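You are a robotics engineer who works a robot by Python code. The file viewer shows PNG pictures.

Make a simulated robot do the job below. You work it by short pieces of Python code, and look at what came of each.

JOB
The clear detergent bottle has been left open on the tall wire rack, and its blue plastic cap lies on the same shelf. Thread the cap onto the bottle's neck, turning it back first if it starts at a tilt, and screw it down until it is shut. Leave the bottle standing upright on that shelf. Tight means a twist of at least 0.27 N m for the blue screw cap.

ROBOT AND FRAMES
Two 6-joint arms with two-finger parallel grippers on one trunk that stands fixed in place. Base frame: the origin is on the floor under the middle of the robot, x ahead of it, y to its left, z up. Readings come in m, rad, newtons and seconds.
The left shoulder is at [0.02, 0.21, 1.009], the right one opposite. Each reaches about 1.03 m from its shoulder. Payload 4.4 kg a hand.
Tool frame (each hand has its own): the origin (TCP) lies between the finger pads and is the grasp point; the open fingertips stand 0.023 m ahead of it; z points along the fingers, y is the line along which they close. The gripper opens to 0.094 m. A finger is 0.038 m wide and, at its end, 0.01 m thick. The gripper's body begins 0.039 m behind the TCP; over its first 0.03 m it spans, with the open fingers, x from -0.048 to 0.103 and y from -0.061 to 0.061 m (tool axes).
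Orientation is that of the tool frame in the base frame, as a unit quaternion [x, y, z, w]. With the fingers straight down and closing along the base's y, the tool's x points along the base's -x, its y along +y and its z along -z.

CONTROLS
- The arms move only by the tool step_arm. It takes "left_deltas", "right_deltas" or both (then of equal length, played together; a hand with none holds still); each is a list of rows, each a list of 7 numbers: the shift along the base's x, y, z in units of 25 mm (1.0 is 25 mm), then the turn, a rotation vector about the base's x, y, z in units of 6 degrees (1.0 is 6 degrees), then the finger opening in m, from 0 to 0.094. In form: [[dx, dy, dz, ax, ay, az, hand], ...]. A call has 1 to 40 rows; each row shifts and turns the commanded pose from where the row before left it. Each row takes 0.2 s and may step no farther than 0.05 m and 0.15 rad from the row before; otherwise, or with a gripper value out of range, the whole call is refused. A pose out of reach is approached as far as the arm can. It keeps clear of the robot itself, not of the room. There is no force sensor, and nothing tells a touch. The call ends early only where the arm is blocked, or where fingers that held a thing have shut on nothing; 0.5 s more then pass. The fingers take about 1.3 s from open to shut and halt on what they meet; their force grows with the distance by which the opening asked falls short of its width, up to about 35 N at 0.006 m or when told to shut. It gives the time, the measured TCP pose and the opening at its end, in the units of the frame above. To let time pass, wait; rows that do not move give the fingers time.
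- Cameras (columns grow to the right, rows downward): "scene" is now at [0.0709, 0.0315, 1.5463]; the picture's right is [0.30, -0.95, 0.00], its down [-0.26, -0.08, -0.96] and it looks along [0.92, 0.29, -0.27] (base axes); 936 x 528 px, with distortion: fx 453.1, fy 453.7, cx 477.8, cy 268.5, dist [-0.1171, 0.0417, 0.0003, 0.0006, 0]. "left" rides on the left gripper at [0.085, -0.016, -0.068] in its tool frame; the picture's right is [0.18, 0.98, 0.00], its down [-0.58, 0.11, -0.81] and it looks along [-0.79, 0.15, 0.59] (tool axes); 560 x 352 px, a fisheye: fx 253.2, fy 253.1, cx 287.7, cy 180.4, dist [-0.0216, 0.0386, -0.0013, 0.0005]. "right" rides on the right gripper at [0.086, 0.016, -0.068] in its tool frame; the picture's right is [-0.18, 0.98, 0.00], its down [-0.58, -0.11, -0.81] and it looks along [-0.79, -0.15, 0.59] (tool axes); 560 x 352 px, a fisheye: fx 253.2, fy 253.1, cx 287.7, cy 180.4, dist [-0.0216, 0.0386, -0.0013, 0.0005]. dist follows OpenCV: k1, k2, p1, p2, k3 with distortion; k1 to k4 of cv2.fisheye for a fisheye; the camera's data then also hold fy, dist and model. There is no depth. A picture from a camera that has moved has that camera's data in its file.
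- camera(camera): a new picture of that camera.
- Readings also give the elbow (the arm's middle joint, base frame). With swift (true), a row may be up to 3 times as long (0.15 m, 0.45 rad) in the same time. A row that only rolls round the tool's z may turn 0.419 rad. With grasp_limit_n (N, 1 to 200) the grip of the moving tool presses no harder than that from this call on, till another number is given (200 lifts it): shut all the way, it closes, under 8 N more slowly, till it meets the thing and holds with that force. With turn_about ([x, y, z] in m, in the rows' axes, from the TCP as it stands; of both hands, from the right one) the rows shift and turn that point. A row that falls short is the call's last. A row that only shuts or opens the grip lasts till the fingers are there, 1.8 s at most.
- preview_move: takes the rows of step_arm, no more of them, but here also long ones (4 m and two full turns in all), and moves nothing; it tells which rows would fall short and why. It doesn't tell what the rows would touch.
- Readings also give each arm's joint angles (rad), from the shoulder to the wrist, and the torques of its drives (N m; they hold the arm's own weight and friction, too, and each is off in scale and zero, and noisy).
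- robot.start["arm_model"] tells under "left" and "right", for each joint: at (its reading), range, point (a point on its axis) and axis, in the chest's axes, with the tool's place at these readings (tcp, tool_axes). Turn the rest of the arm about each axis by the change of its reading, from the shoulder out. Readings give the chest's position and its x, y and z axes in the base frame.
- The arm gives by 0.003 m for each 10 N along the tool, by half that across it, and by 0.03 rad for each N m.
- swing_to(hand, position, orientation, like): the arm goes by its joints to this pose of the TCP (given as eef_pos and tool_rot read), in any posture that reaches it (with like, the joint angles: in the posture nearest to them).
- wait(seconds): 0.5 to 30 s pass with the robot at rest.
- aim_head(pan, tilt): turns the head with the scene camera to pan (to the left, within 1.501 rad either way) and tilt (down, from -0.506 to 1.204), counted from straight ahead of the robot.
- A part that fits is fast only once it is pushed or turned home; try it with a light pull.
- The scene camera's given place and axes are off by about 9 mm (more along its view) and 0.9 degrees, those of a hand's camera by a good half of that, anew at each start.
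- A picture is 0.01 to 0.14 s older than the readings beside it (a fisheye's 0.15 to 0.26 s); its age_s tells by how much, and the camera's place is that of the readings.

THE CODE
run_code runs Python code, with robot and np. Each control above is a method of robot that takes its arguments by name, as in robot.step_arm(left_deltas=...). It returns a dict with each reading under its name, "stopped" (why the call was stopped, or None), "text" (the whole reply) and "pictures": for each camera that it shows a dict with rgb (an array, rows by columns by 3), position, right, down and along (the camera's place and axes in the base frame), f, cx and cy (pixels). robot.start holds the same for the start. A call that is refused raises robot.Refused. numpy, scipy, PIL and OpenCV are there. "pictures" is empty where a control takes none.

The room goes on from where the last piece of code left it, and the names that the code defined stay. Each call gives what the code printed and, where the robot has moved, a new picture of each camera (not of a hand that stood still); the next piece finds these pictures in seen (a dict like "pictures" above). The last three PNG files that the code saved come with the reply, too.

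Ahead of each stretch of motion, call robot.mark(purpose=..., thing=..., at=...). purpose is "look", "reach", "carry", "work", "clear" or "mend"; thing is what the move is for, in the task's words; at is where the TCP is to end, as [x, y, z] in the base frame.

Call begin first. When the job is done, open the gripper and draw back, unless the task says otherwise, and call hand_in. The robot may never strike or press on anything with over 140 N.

Request:
begin()

```text
The code runs in /workdir/runs/start0.
time: 0.0
left_eef_pos: [0.3486, 0.1143, 1.4831]
left_tool_rot: [0.0, 1.0, 0.0, -0.001]
left_width: 0.0936
left_joint angles: [-0.911, 0.11, 0.0, 1.293, -0.234, 2.007, 0.84]
left_joint torques: [-3.55, -6.52, -0.03, -9.01, -1.11, -0.03, 0.09]
left_elbow: [0.0771, 0.2969, 1.4633]
right_eef_pos: [0.4671, -0.2496, 1.4302]
right_tool_rot: [0.0, 1.0, 0.0, 0.001]
right_width: 0.0939
right_joint angles: [-0.497, 0.166, 0.0, 1.246, -0.323, 1.887, 0.421]
right_joint torques: [-6.81, -16.61, 0.08, -11.27, -1.41, -0.15, -0.06]
right_elbow: [0.1207, -0.3142, 1.4503]
chest position: [0.0004, 0.0, 1.0087]
chest axes: [[1.0, 0.0, 0.0], [0.0, 1.0, 0.0], [0.0, 0.0, 1.0]]
head pan, tilt: [0.304, 0.271]
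at 0 s; pictures: scene, right, left
```

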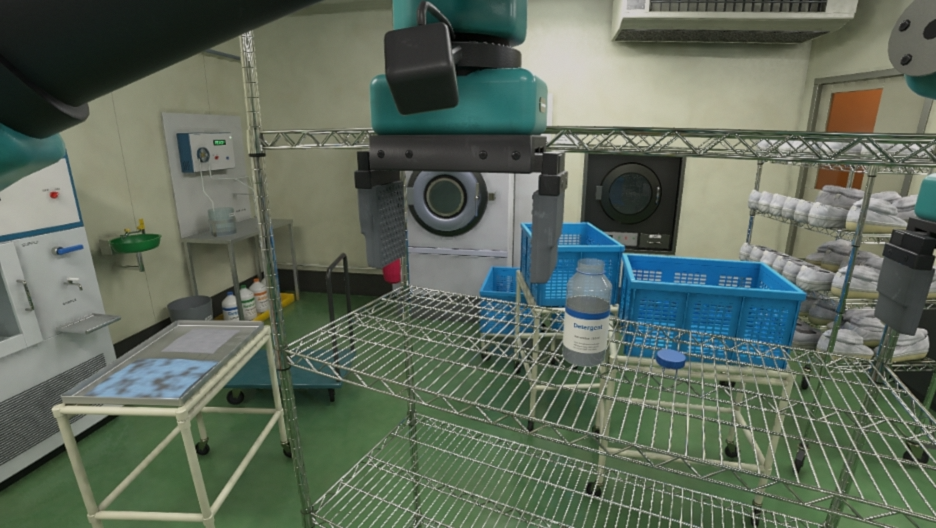

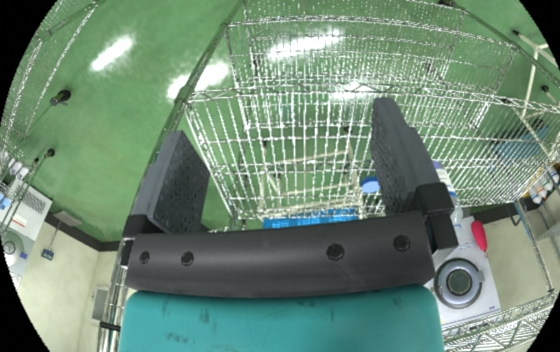

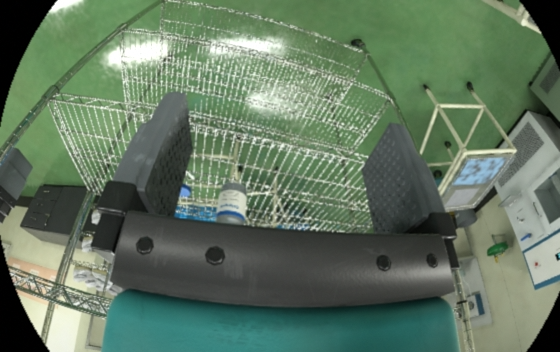

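```python
import cv2, json
from PIL import Image
s=robot.start
print(s.keys())
print(s['text'])
print(json.dumps(s['arm_model'],default=lambda o:np.array(o).tolist()))
for k,p in s['pictures'].items():
    print(k,{a:(b if a!='rgb' else b.shape) for a,b in p.items()})
    Image.fromarray(p['rgb']).resize((p['rgb'].shape[1]*2,p['rgb'].shape[0]*2),Image.LANCZOS).save(f'{k}0.png')
```

```text
dict_keys(['stopped', 'text', 'time', 'left_eef_pos', 'left_tool_rot', 'left_width', 'left_joint angles', 'left_joint torques', 'left_elbow', 'right_eef_pos', 'right_tool_rot', 'right_width', 'right_joint angles', 'right_joint torques', 'right_elbow', 'chest position', 'chest axes', 'head pan, tilt', 'pictures', 'arm_model'])
time: 0.0
left_eef_pos: [0.3486, 0.1143, 1.4831]
left_tool_rot: [0.0, 1.0, 0.0, -0.001]
left_width: 0.0936
left_joint angles: [-0.911, 0.11, 0.0, 1.293, -0.234, 2.007, 0.84]
left_joint torques: [-3.55, -6.52, -0.03, -9.01, -1.11, -0.03, 0.09]
left_elbow: [0.0771, 0.2969, 1.4633]
right_eef_pos: [0.4671, -0.2496, 1.4302]
right_tool_rot: [0.0, 1.0, 0.0, 0.001]
right_width: 0.0939
right_joint angles: [-0.497, 0.166, 0.0, 1.246, -0.323, 1.887, 0.421]
right_joint torques: [-6.81, -16.61, 0.08, -11.27, -1.41, -0.15, -0.06]
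right_elbow: [0.1207, -0.3142, 1.4503]
chest position: [0.0004, 0.0, 1.0087]
chest axes: [[1.0, 0.0, 0.0], [0.0, 1.0, 0.0], [0.0, 0.0, 1.0]]
head pan, tilt: [0.304, 0.271]
{"left": {"at": [-0.91106, 0.10961, 0.0, 1.29329, -0.23353, 2.008, 0.8402], "range": [[-2.25147, 2.25147], [-1.46608, 2.05949], [0.0, 0.0], [0.03491, 2.56563], [-2.86234, 2.86234], [-2.00713, 2.00713], [-3.00197, 3.00197]], "point": [[0.02, 0.1484, -0.1677], [0.02, 0.2096, 0.0], [0.0294, 0.246, 0.1351], [0.0764, 0.2992, 0.4573], [0.1438, 0.2382, 0.5437], [0.3486, 0.1154, 0.6504], [0.3486, 0.1154, 0.5804]], "axis": [[0.0, 0.3429, 0.9394], [0.7901, 0.5758, -0.2102], [0.0, 0.0, 0.0], [0.7901, 0.5758, -0.2102], [-0.6044, 0.6745, -0.424], [0.745, 0.6671, -0.0005], [0.0, 0.0009, 1.0]], "slides": [false, false, false, false, false, false, false], "tcp": [0.3486, 0.1153, 0.4734], "tool_axes": [[-1.0, 0.0003, 0.0], [0.0003, 1.0, -0.0009], [0.0, -0.0009, -1.0]]}, "right": {"at": [-0.49794, 0.16581, 0.0, 1.24547, -0.32219, 1.886, 0.42115], "range": [[-2.25147, 2.25147], [-1.46608, 2.05949], [0.0, 0.0], [0.03491, 2.56563], [-2.86234, 2.86234], [-2.00713, 2.00713], [-3.00197, 3.00197]], "point": [[0.02, -0.1484, -0.1677], [0.02, -0.2096, 0.0], [0.0403, -0.2467, 0.1338], [0.1233, -0.3127, 0.4461], [0.2204, -0.2834, 0.52], [0.4678, -0.25, 0.5982], [0.4678, -0.2499, 0.5282]], "axis": [[0.0, 0.3429, -0.9394], [-0.4777, 0.8253, 0.3013], [0.0, 0.0, 0.0], [-0.4777, 0.8253, 0.3013], [0.8674, 0.3886, 0.3109], [-0.409, 0.9126, 0.0004], [0.0006, 0.0007, -1.0]], "slides": [false, false, false, false, false, false, false], "tcp": [0.4679, -0.2499, 0.4212], "tool_axes": [[-1.0, -0.0002, -0.0006], [-0.0002, 1.0, 0.0007], [0.0006, 0.0007, -1.0]]}}
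scene {'position': array([0.0709, 0.0315, 1.5463]), 'right': array([ 0.2983, -0.9545,  0.    ]), 'down': array([-0.2552, -0.0797, -0.9636]), 'along': array([ 0.9197,  0.2874, -0.2673]), 'f': 453.1, 'cx': 477.8, 'cy': 268.5, 'fy': 453.7, 'dist': array([-0.1171,  0.0417,  0.0003,  0.0006,  0.    ]), 'model': 'radial', 'age_s': 0.043, 'rgb': (528, 936, 3)}
right {'position': array([ 0.3816, -0.2357,  1.4974]), 'right': array([0.1844, 0.9828, 0.0016]), 'down': array([ 0.5793, -0.1101,  0.8077]), 'along': array([ 0.794 , -0.148 , -0.5896]), 'f': 253.2, 'cx': 287.7, 'cy': 180.4, 'fy': 253.1, 'dist': array([-0.0216,  0.0386, -0.0013,  0.0005]), 'model': 'fisheye', 'age_s': 0.218, 'rgb': (352, 560, 3)}
left {'position': array([0.2625, 0.0972, 1.5511]), 'right': array([-1.852e-01,  9.827e-01, -3.000e-04]), 'down': array([0.582 , 0.1099, 0.8057]), 'along': array([ 0.7918,  0.1491, -0.5923]), 'f': 253.2, 'cx': 287.7, 'cy': 180.4, 'fy': 253.1, 'dist': array([-0.0216,  0.0386, -0.0013,  0.0005]), 'model': 'fisheye', 'age_s': 0.203, 'rgb': (352, 560, 3)}
at 0 s; pictures: scene0.png, right0.png, left0.png
```

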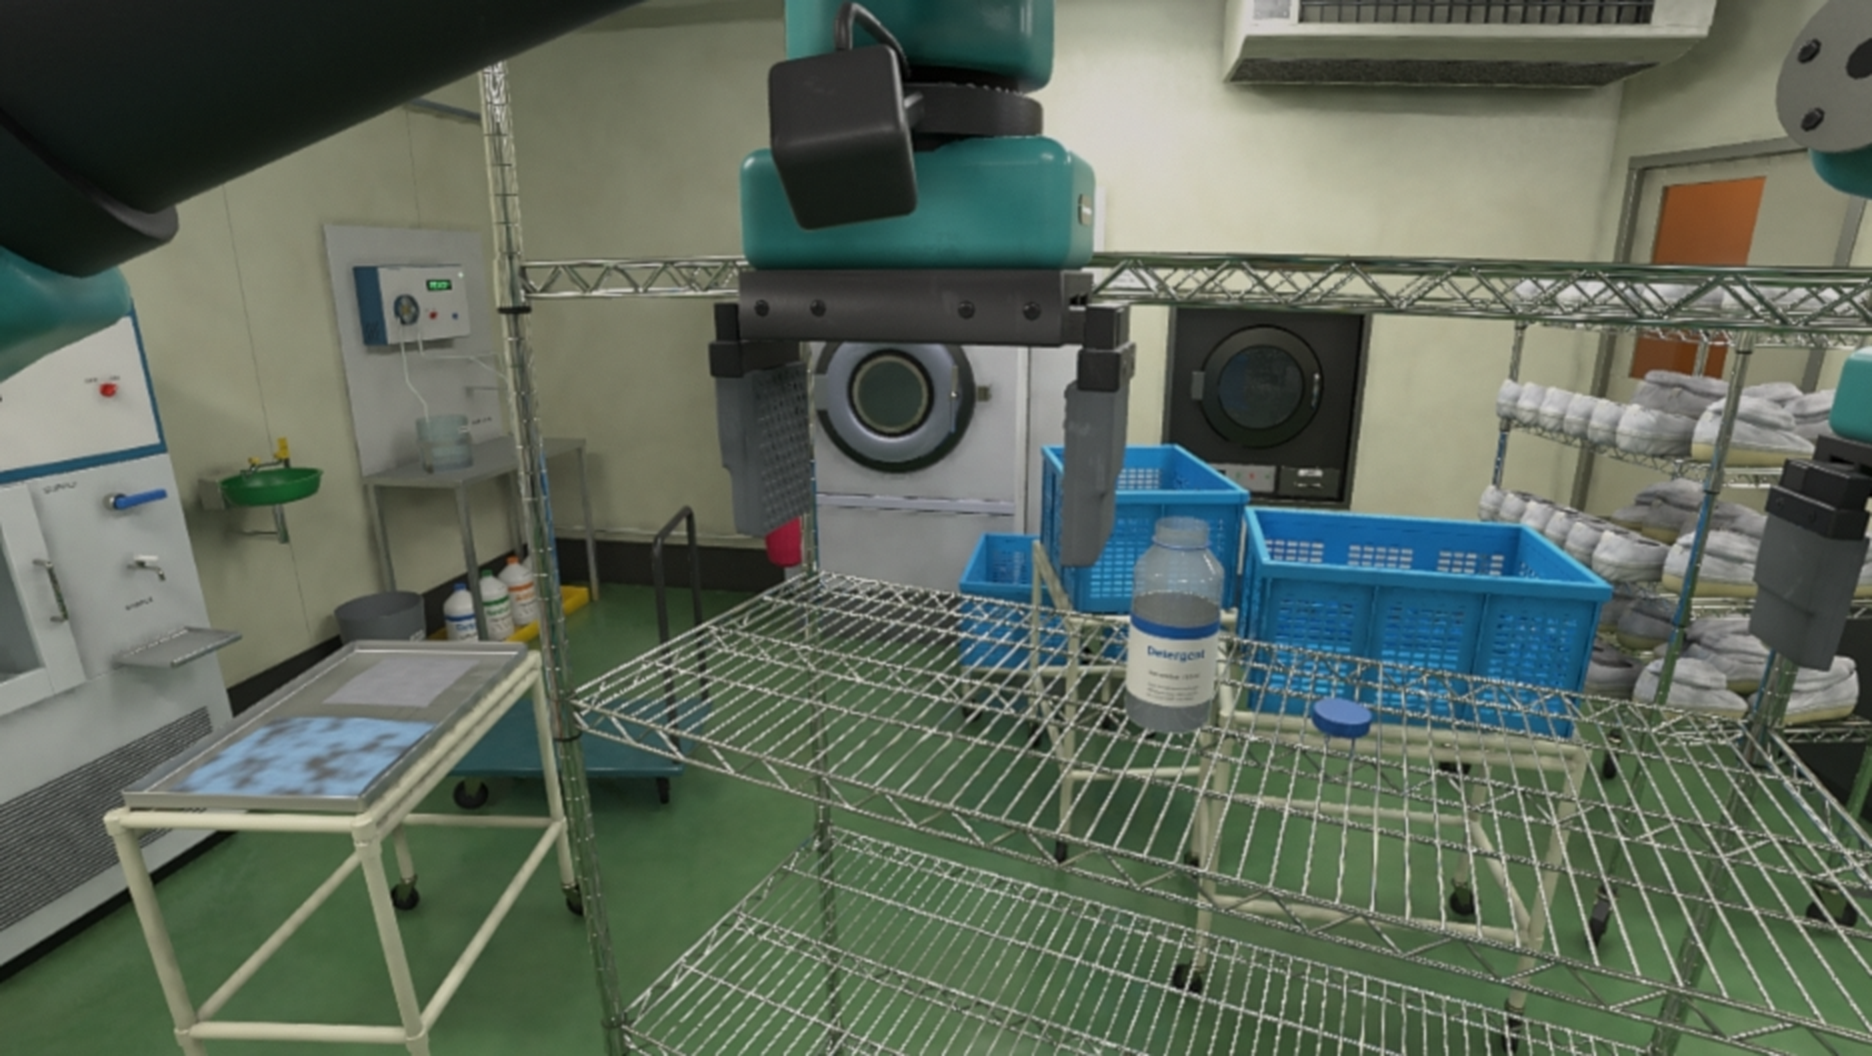

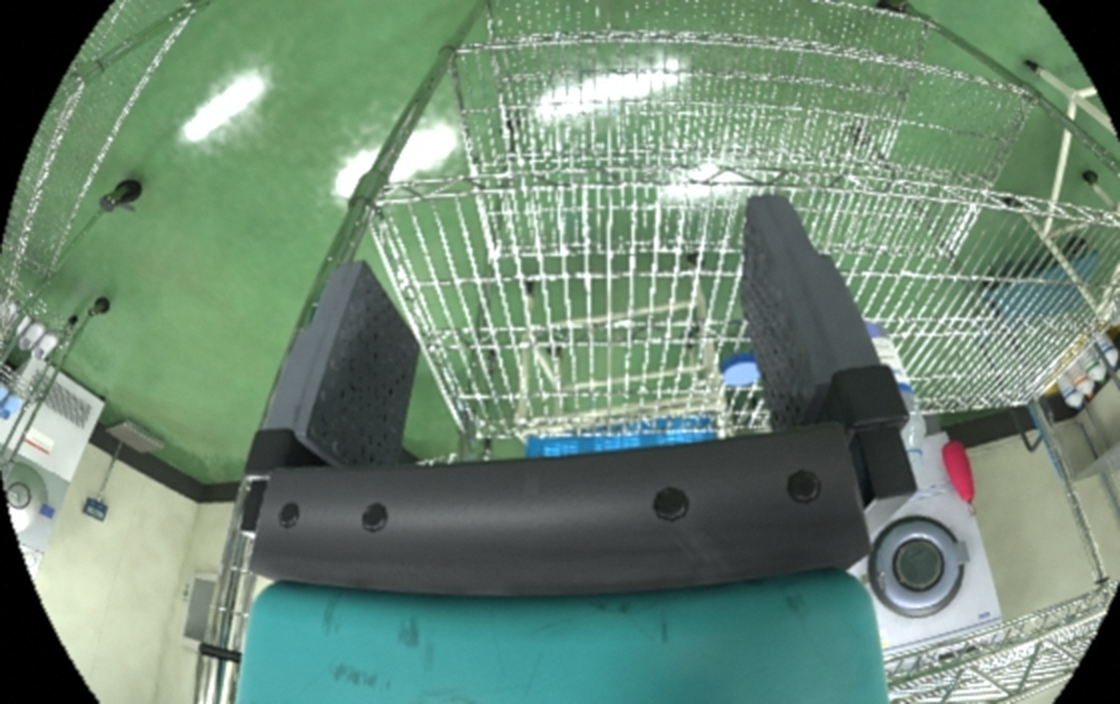

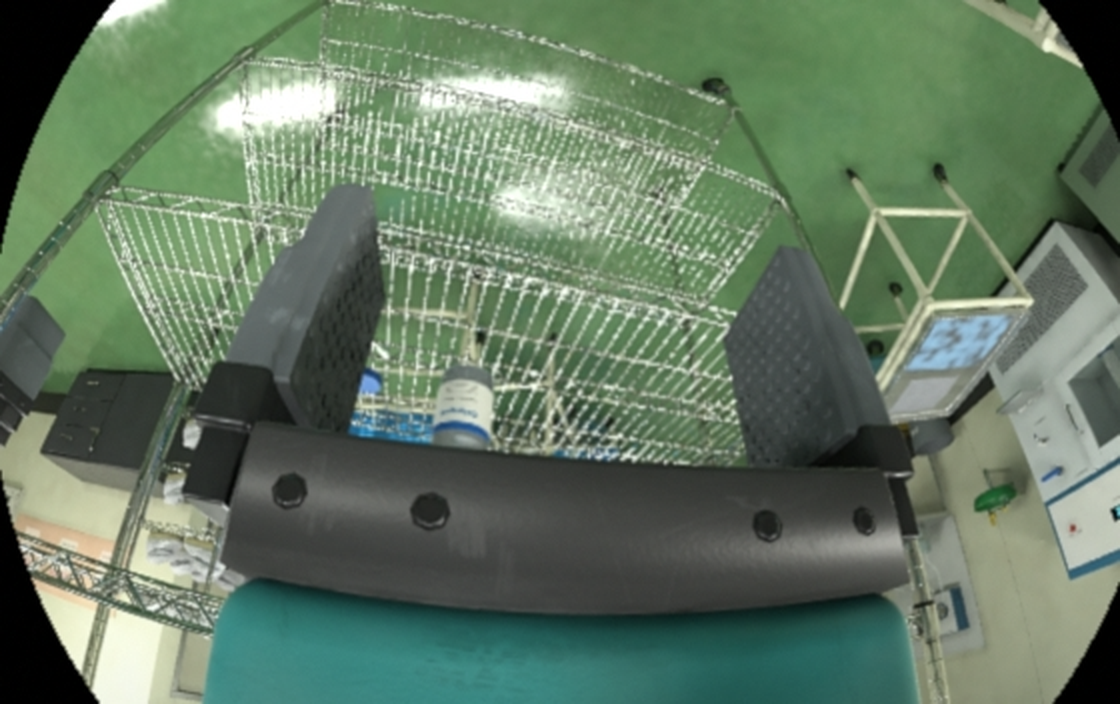

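```python
from scipy.spatial.transform import Rotation as Rot
from scipy.optimize import least_squares
np.set_printoptions(precision=4,suppress=True,linewidth=160)
def KD(p):
    return np.array([[p['f'],0,p['cx']],[0,p['fy'],p['cy']],[0,0,1.]]),np.array(p['dist'],float)
def Rc(p):
    M=np.stack([p['right'],p['down'],p['along']],1); u,_,vt=np.linalg.svd(M); return u@vt
def ray(p,uv):
    K,D=KD(p); a=np.array(uv,float).reshape(-1,1,2)
    n=(cv2.fisheye.undistortPoints(a,K,D) if p['model']=='fisheye' else cv2.undistortPointsIter(a,K,D,None,None,(3,100,1e-9))).reshape(-1,2)
    d=np.c_[n,np.ones(len(n))]@Rc(p).T; d/=np.linalg.norm(d,axis=1)[:,None]
    return d[0] if len(d)==1 else d
def proj(p,X):
    K,D=KD(p); X=np.array(X,float).reshape(-1,3); c=(X-p['position'])@Rc(p)
    if p['model']=='fisheye':
        r=np.hypot(c[:,0],c[:,1]); th=np.arctan2(r,c[:,2]); td=th*(1+D[0]*th**2+D[1]*th**4+D[2]*th**6+D[3]*th**8)
        s_=td/np.maximum(r,1e-12); o=np.c_[K[0,0]*c[:,0]*s_+K[0,2],K[1,1]*c[:,1]*s_+K[1,2]]
    else:
        o=cv2.projectPoints(c.reshape(-1,1,3),np.zeros(3),np.zeros(3),K,D)[0].reshape(-1,2)
    return o[0] if len(o)==1 else o
def tri(obs):
    A=np.zeros((3,3));b=np.zeros(3)
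    for p,uv in obs:
        d=ray(p,uv);M=np.eye(3)-np.outer(d,d);A+=M;b+=M@p['position']
    X=np.linalg.solve(A,b)
    return X,[np.round(proj(p,X)-uv,1) for p,uv in obs]
def onz(p,uv,z):
    d=ray(p,uv);return p['position']+d*(z-p['position'][2])/d[2]
def crop(p,x0,y0,x1,y1,k,name,grid=10):
    im=p['rgb'] if isinstance(p,dict) else p
    c=cv2.resize(im[y0:y1,x0:x1],None,fx=k,fy=k,interpolation=cv2.INTER_CUBIC).copy()
    if grid:
        for x in range((x0//grid+1)*grid,x1,grid):
            X=int((x-x0+.5)*k);cv2.line(c,(X,0),(X,8),(255,255,0),1);cv2.putText(c,str(x),(X-12,20),0,.38,(255,255,0),1)
        for y in range((y0//grid+1)*grid,y1,grid):
            Y=int((y-y0+.5)*k);cv2.line(c,(0,Y),(8,Y),(255,255,0),1);cv2.putText(c,str(y),(10,Y+4),0,.38,(255,255,0),1)
    Image.fromarray(c).save(name);return c
P0=s['pictures'];S0,L0,R0=P0['scene'],P0['left'],P0['right']
print('cap',tri([(S0,(670.5,356)),(R0,(370,187)),(L0,(183,192))]))
print('shelf front-left',tri([(S0,(286,349)),(R0,(600,130))]))
print('front-right',tri([(L0,(52,100)),(R0,(186,103))]))
print('back-right',tri([(L0,(90,190)),(R0,(235,218)),(S0,(880,362))]))
crop(S0,545,245,705,385,7,'a.png')
crop(L0,160,160,280,240,8,'b.png')
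crop(R0,340,140,480,240,8,'c.png')
```

```text
cap (array([ 0.9565, -0.1099,  1.1302]), [array([6.4, 5.5]), array([2.8, 1.8]), array([1.7, 1.4])])
shelf front-left (array([0.7793, 0.6849, 1.1333]), [array([-0.1, -3.5]), array([-1. , -2.1])])
front-right (array([ 0.6194, -0.4855,  1.1022]), [array([-0. , -0.1]), array([0. , 0.1])])
back-right (array([ 1.009 , -0.5065,  1.1477]), [array([0.3, 2. ]), array([ 2.5, -0.7]), array([6.5, 3.4])])
at 0 s; pictures: a.png, b.png, c.png
```

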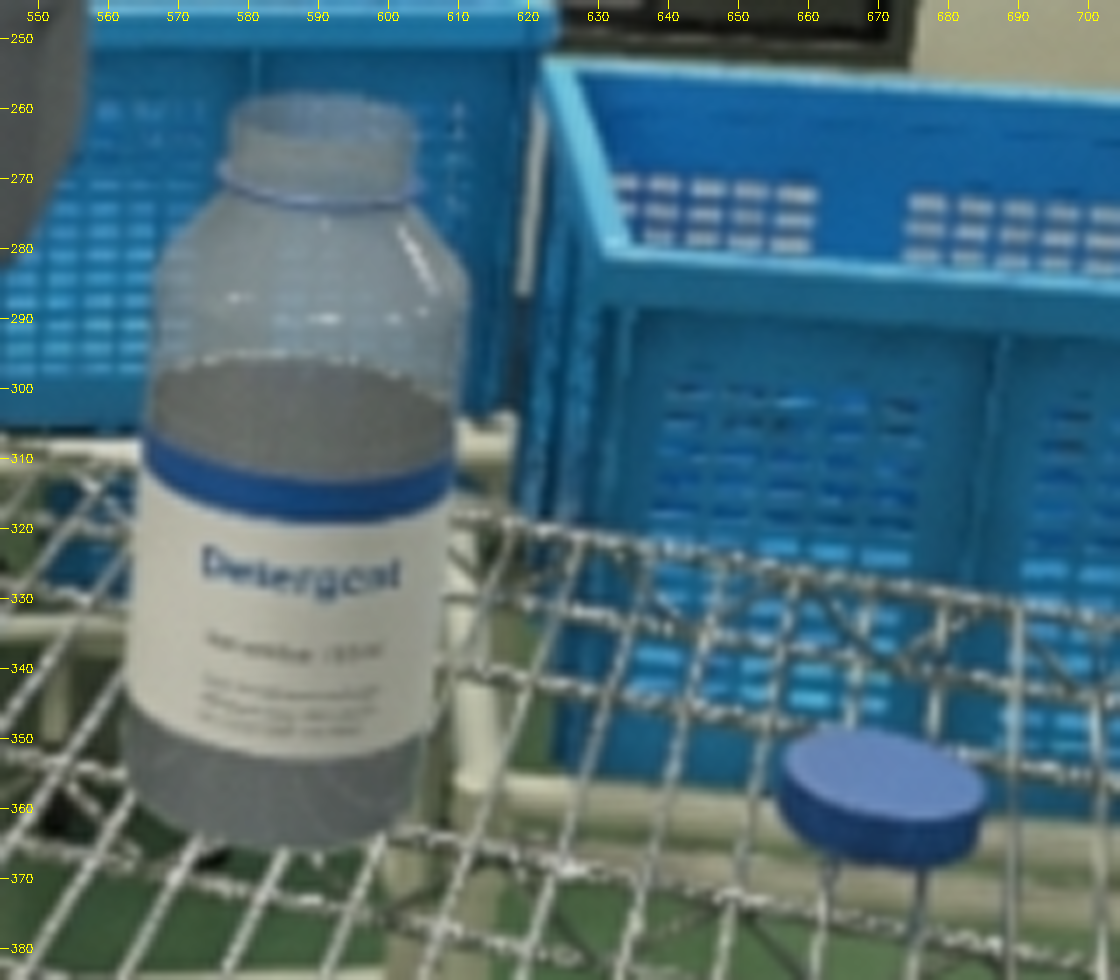

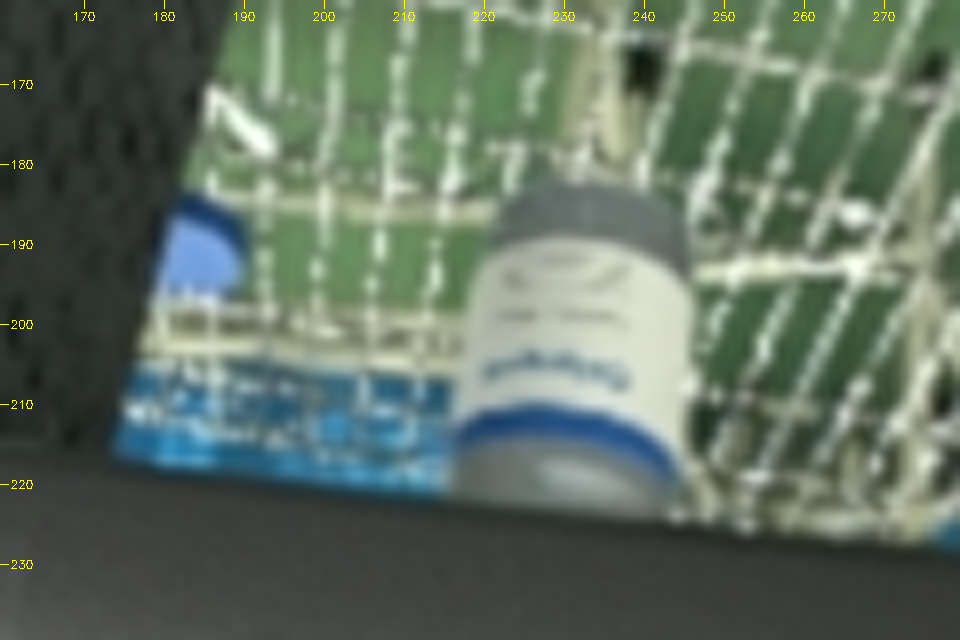

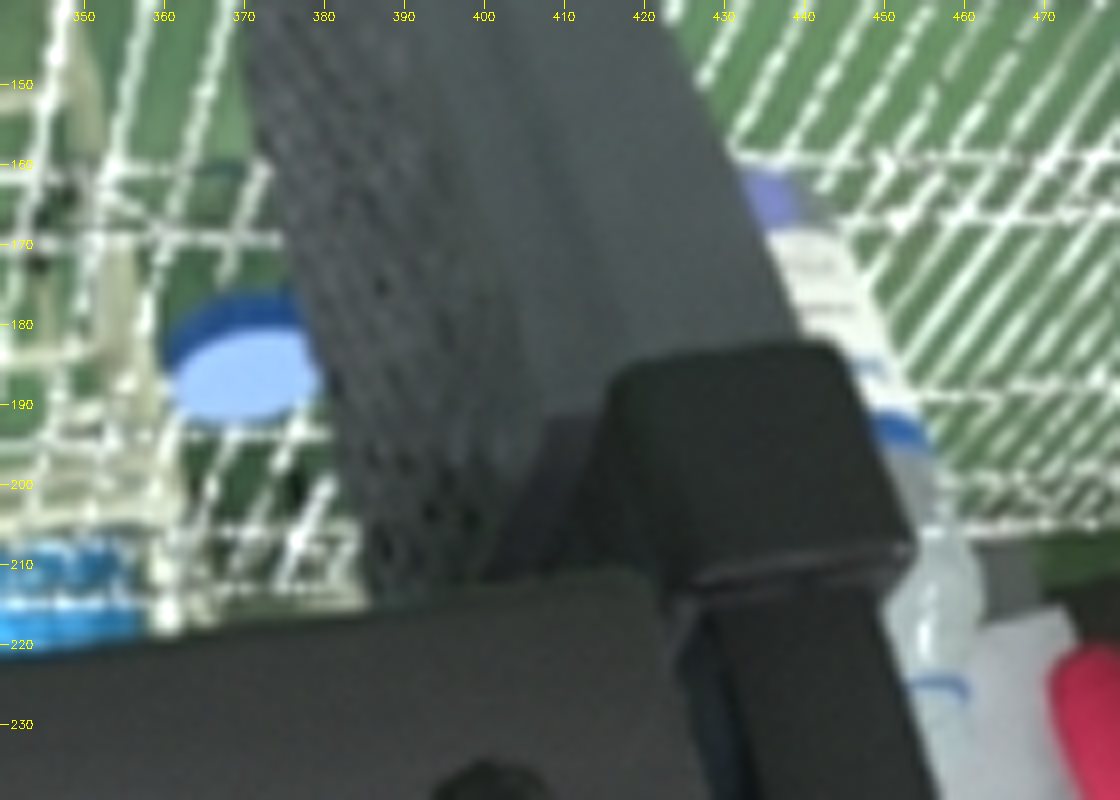

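```python
AM=s['arm_model'];CH=np.array([0.0,0,1.009])
def fk(h,q,allp=False):
    m=AM[h];R=np.eye(3);t=np.zeros(3);pts=[]
    for i in range(7):
        a=np.array(m['axis'][i]);p=np.array(m['point'][i]);pts.append(R@p+t+CH)
        if np.linalg.norm(a)<.5: continue
        Ri=Rot.from_rotvec(a/np.linalg.norm(a)*(q[i]-m['at'][i])).as_matrix()
        t=R@(p-Ri@p)+t;R=R@Ri
    P=R@np.array(m['tcp'])+t+CH;T=R@np.array(m['tool_axes']).T
    return (P,T,np.array(pts)) if allp else (P,T)
IDX=[0,1,3,4,5,6]
def ik(h,P,T,q0):
    rg=np.array(AM[h]['range'])[IDX]
    def full(x):
        q=np.zeros(7);q[IDX]=x;return q
    def f(x):
        p,t=fk(h,full(x));return np.r_[p-P,0.2*Rot.from_matrix(t@T.T).as_rotvec()]
    x0=np.clip(np.array(q0)[IDX],rg[:,0]+1e-4,rg[:,1]-1e-4)
    r=least_squares(f,x0,bounds=(rg[:,0],rg[:,1]));return full(r.x),np.linalg.norm(r.fun)
DOWN=np.diag([-1.,1,-1])
def ori(yaw,tilt,roll=0):
    # yaw about base z, tilt from straight down toward ahead, roll about the tool's z (deg)
    return (Rot.from_euler('z',yaw,degrees=True)*Rot.from_euler('y',-tilt,degrees=True)).as_matrix()@DOWN@Rot.from_euler('z',roll,degrees=True).as_matrix()
qR0=np.array(s['right_joint angles']);qL0=np.array(s['left_joint angles'])
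for x in (0.88,0.92,0.95):
  for tilt in (20,30,40,50,60):
    q,e=ik('right',np.array([x,-0.11,1.15]),ori(0,tilt),qR0);print(x,tilt,q,round(e,4))
for yaw in (0,-10,-20):
    q,e=ik('left',np.array([0.89,0.05,1.26]),ori(yaw,85),qL0);print('L',yaw,q,round(e,4))
crop(S0,220,100,480,400,4,'a.png',20)
crop(L0,0,60,280,352,4,'b.png',20)
crop(R0,320,60,560,352,4,'c.png',20)
```

```text
0.88 20 [-0.3232  1.1823  0.      0.2781 -0.4375  1.4145  0.2649] 0.01
0.88 30 [-0.3236  1.0009  0.      0.7092 -0.5295  1.0599  0.4048] 0.0
0.88 40 [-0.3162  0.8893  0.      1.0117 -0.7235  0.7466  0.6073] 0.0
0.88 50 [-0.2872  0.8217  0.      1.2414 -1.107   0.4995  0.9754] 0.0
0.88 60 [-0.2197  0.7863  0.      1.3894 -1.7732  0.372   1.5928] 0.0
0.92 20 [-0.3115  1.1964  0.      0.2826 -0.456   1.3027  0.2666] 0.0378
0.92 30 [-0.3115  1.2001  0.      0.2897 -0.4894  1.2001  0.2809] 0.0147
0.92 40 [-0.3073  1.0645  0.      0.6298 -0.6014  0.9048  0.4251] 0.0
0.92 50 [-0.2883  0.9458  0.      0.9718 -0.9015  0.579   0.737 ] 0.0
0.92 60 [-0.232   0.8868  0.      1.1908 -1.5147  0.3753  1.3224] 0.0
0.95 20 [-0.3028  1.2075  0.      0.2863 -0.4713  1.2189  0.2703] 0.0588
0.95 30 [-0.3018  1.2124  0.      0.294  -0.5064  1.1144  0.2875] 0.036
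0.95 40 [-0.2996  1.2191  0.      0.3029 -0.5475  1.0044  0.3123] 0.0136
0.95 50 [-0.2887  1.0874  0.      0.6533 -0.7284  0.7012  0.522 ] 0.0
0.95 60 [-0.246   0.9832  0.      0.9851 -1.2533  0.4083  1.0464] 0.0
L 0 [-0.2582  0.8055  0.      1.2507 -2.4933  0.4879  2.225 ] 0.0
L -10 [-0.2049  0.792   0.      1.1906 -2.8623  0.2782  2.5347] 0.0013
L -20 [-0.3359  0.7992  0.      1.0046  0.5573 -0.0472 -0.8849] 0.0025
at 0 s; pictures: a.png, b.png, c.png
```

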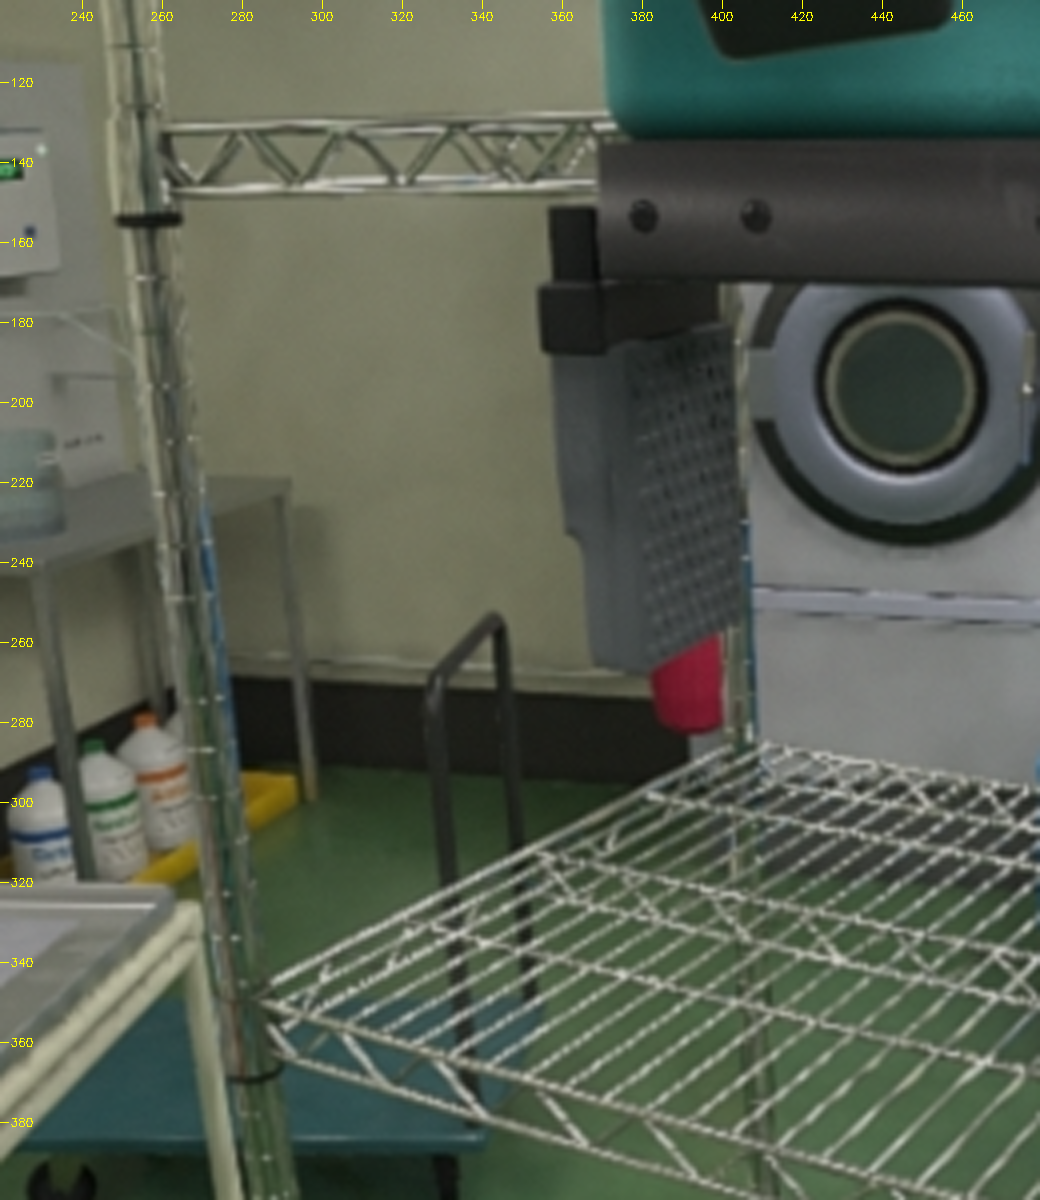

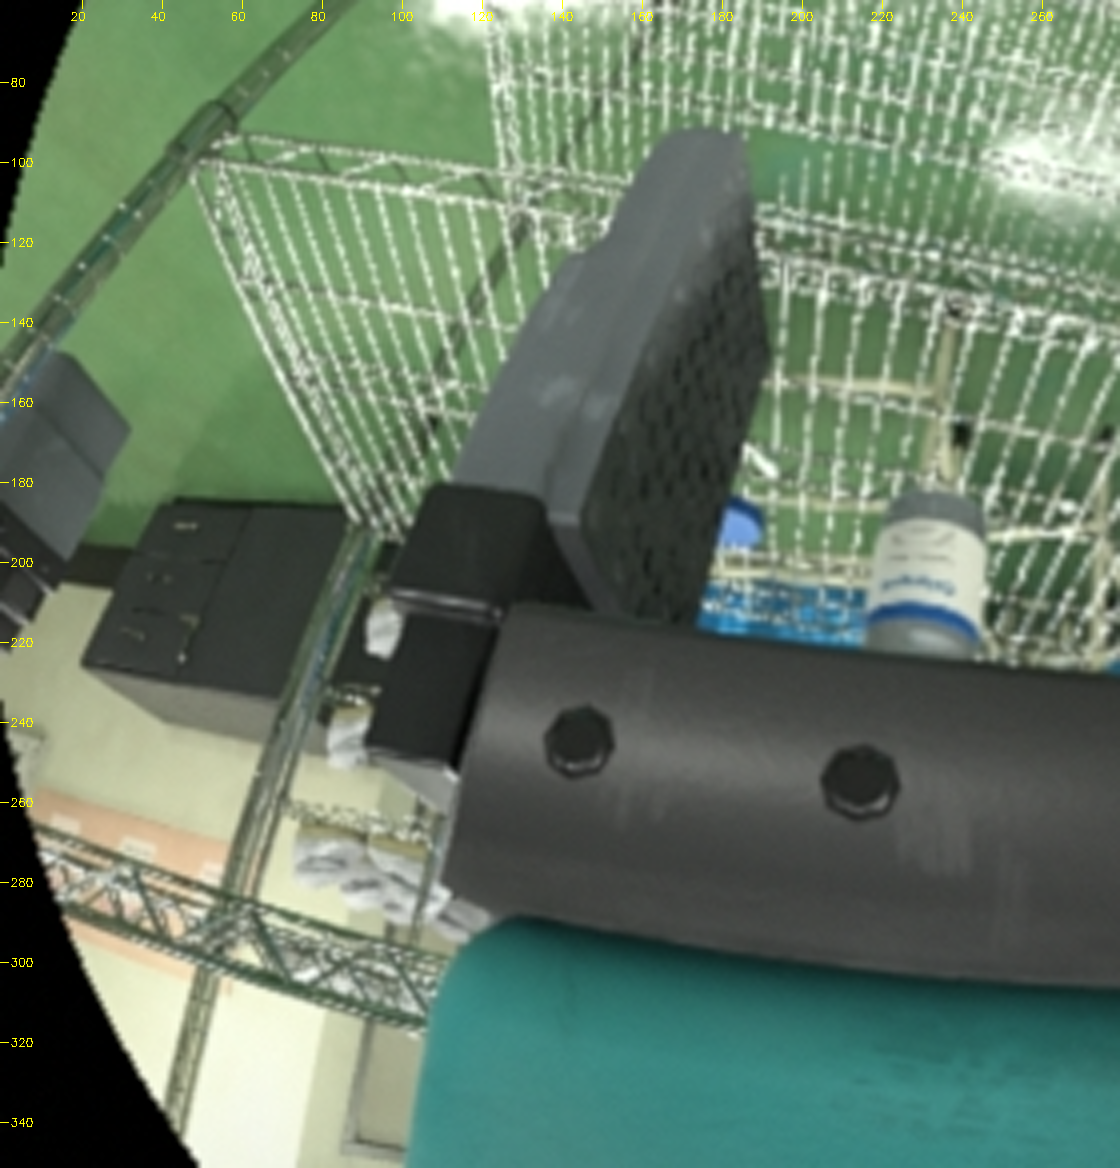

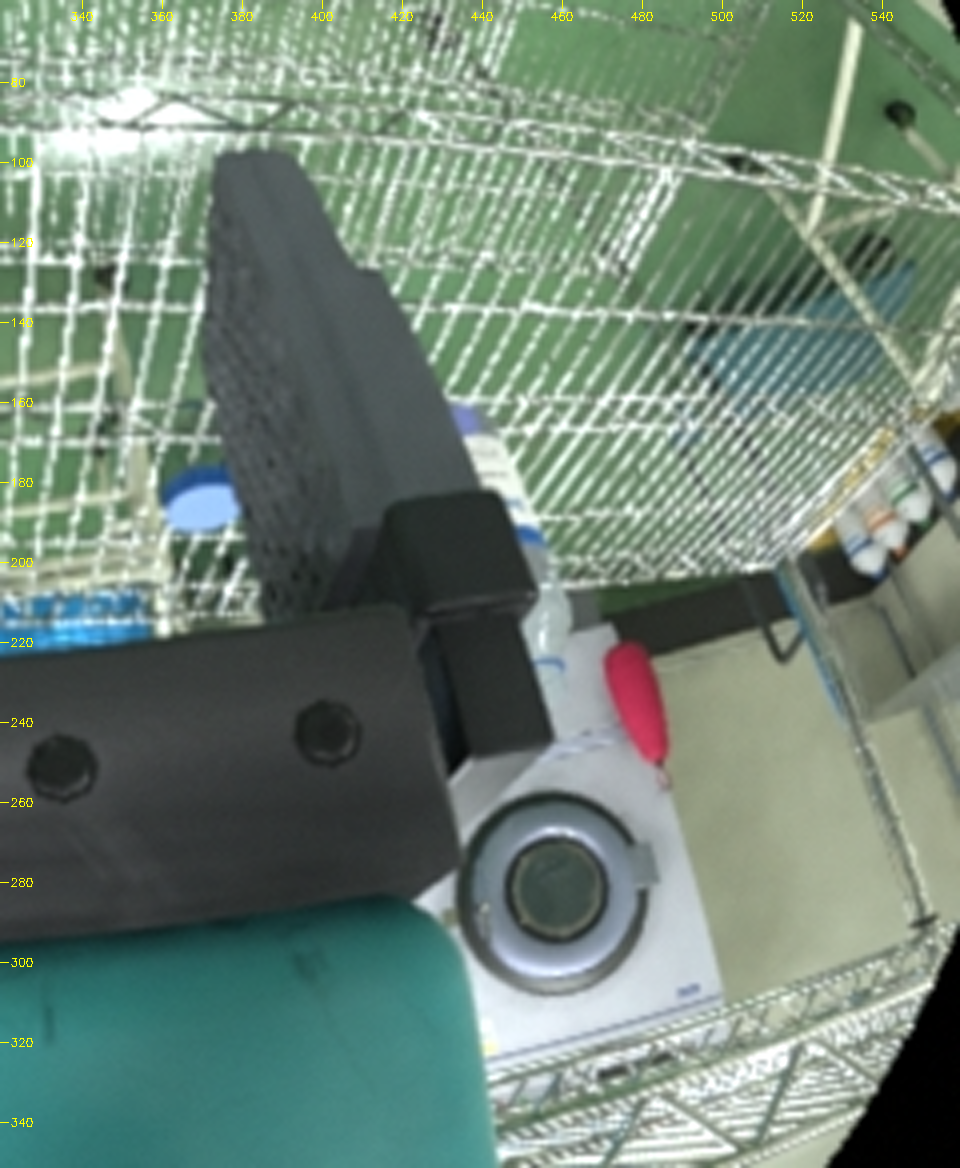

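```python
crop(S0,340,130,590,300,5,'a.png',10)
crop(L0,340,60,560,300,5,'b.png',10)
crop(S0,30,170,300,470,4,'c.png',10);
```

```text
at 0 s; pictures: a.png, b.png, c.png
```

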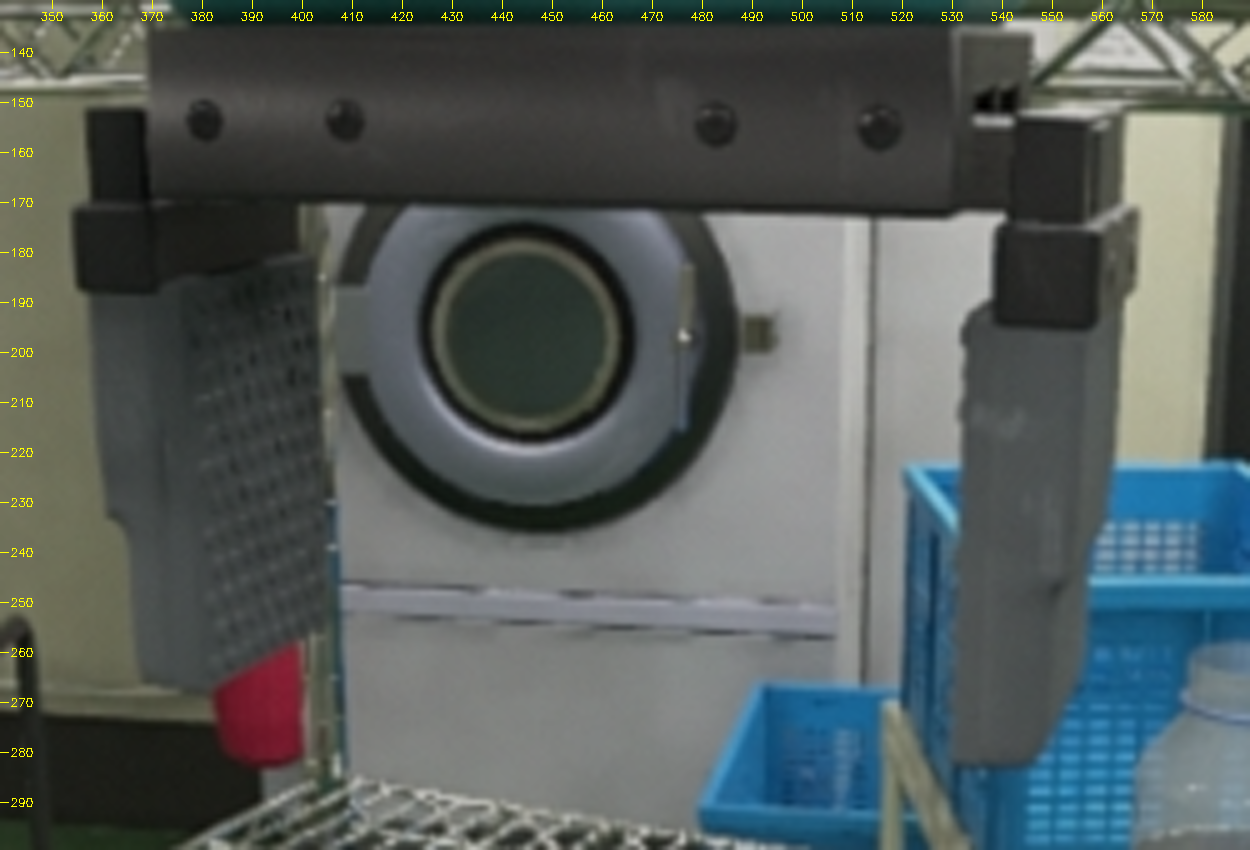

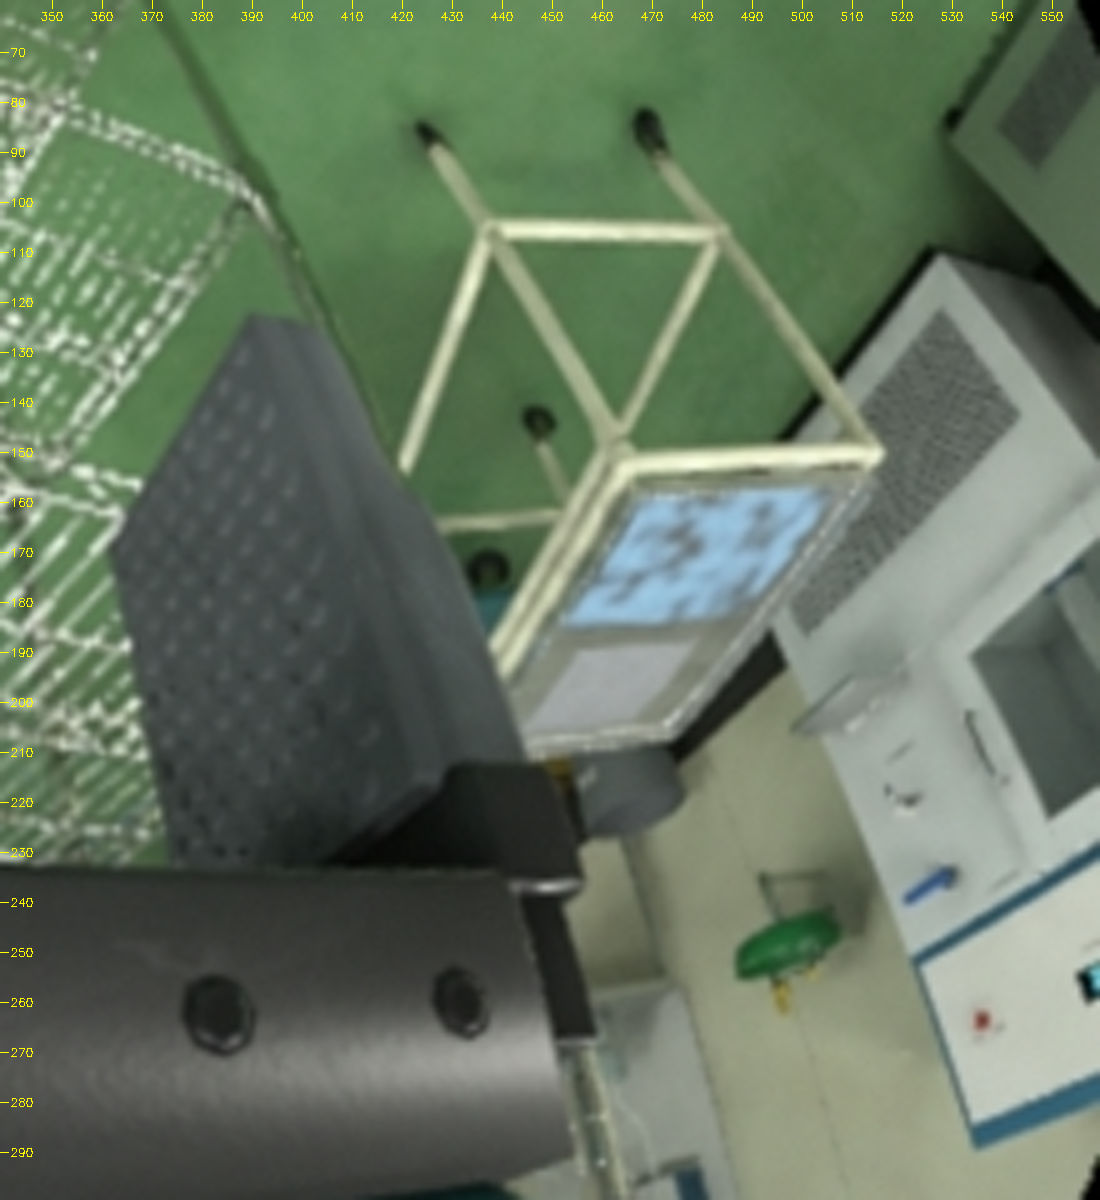

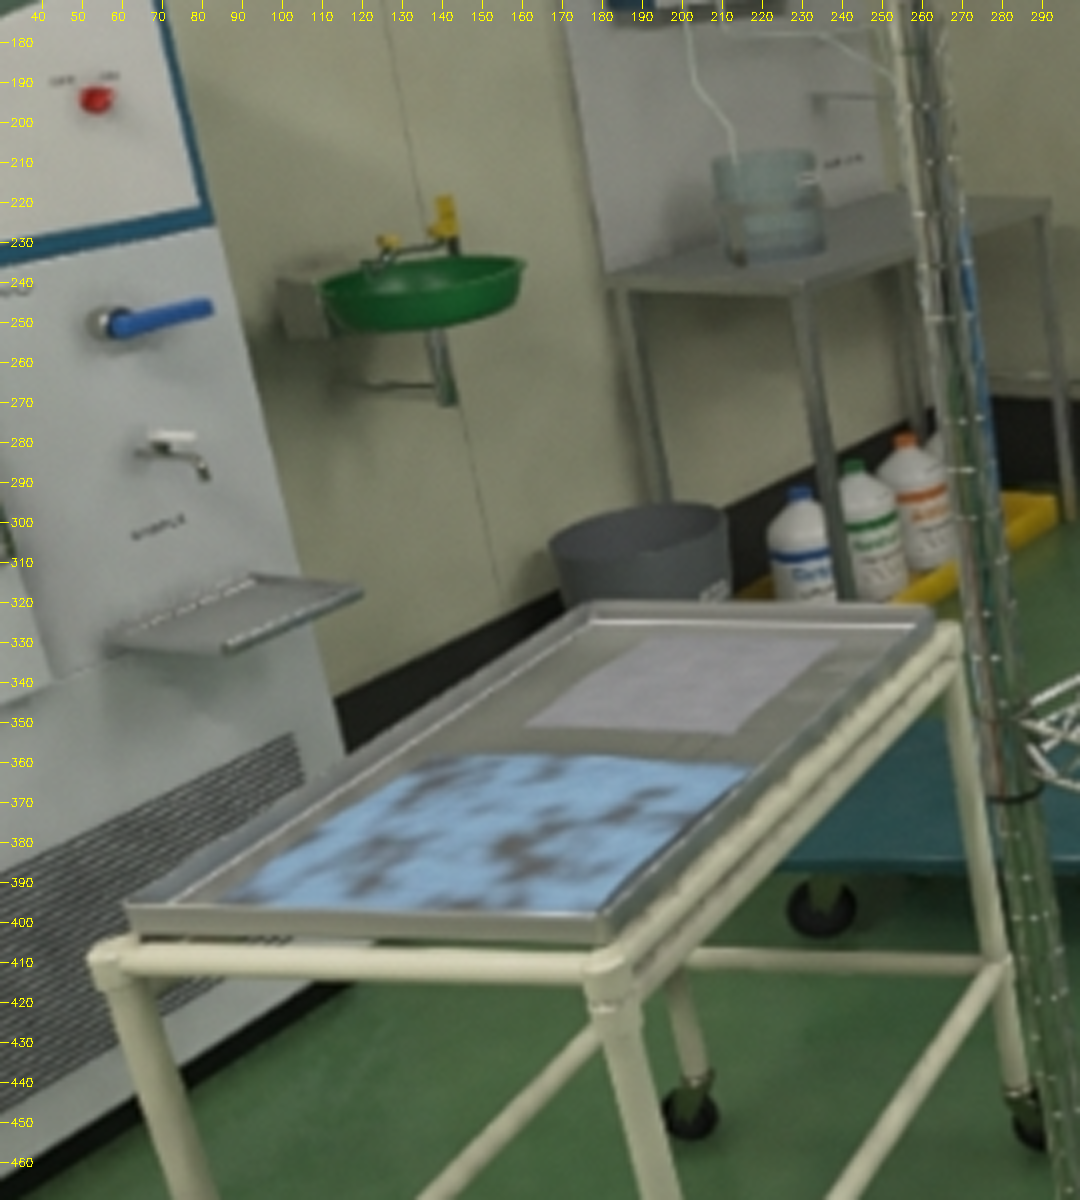

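```python
crop(R0,90,80,290,345,4,'a.png',10)
crop(S0,780,110,936,420,4,'b.png',10);
```

```text
at 0 s; pictures: a.png, b.png
```

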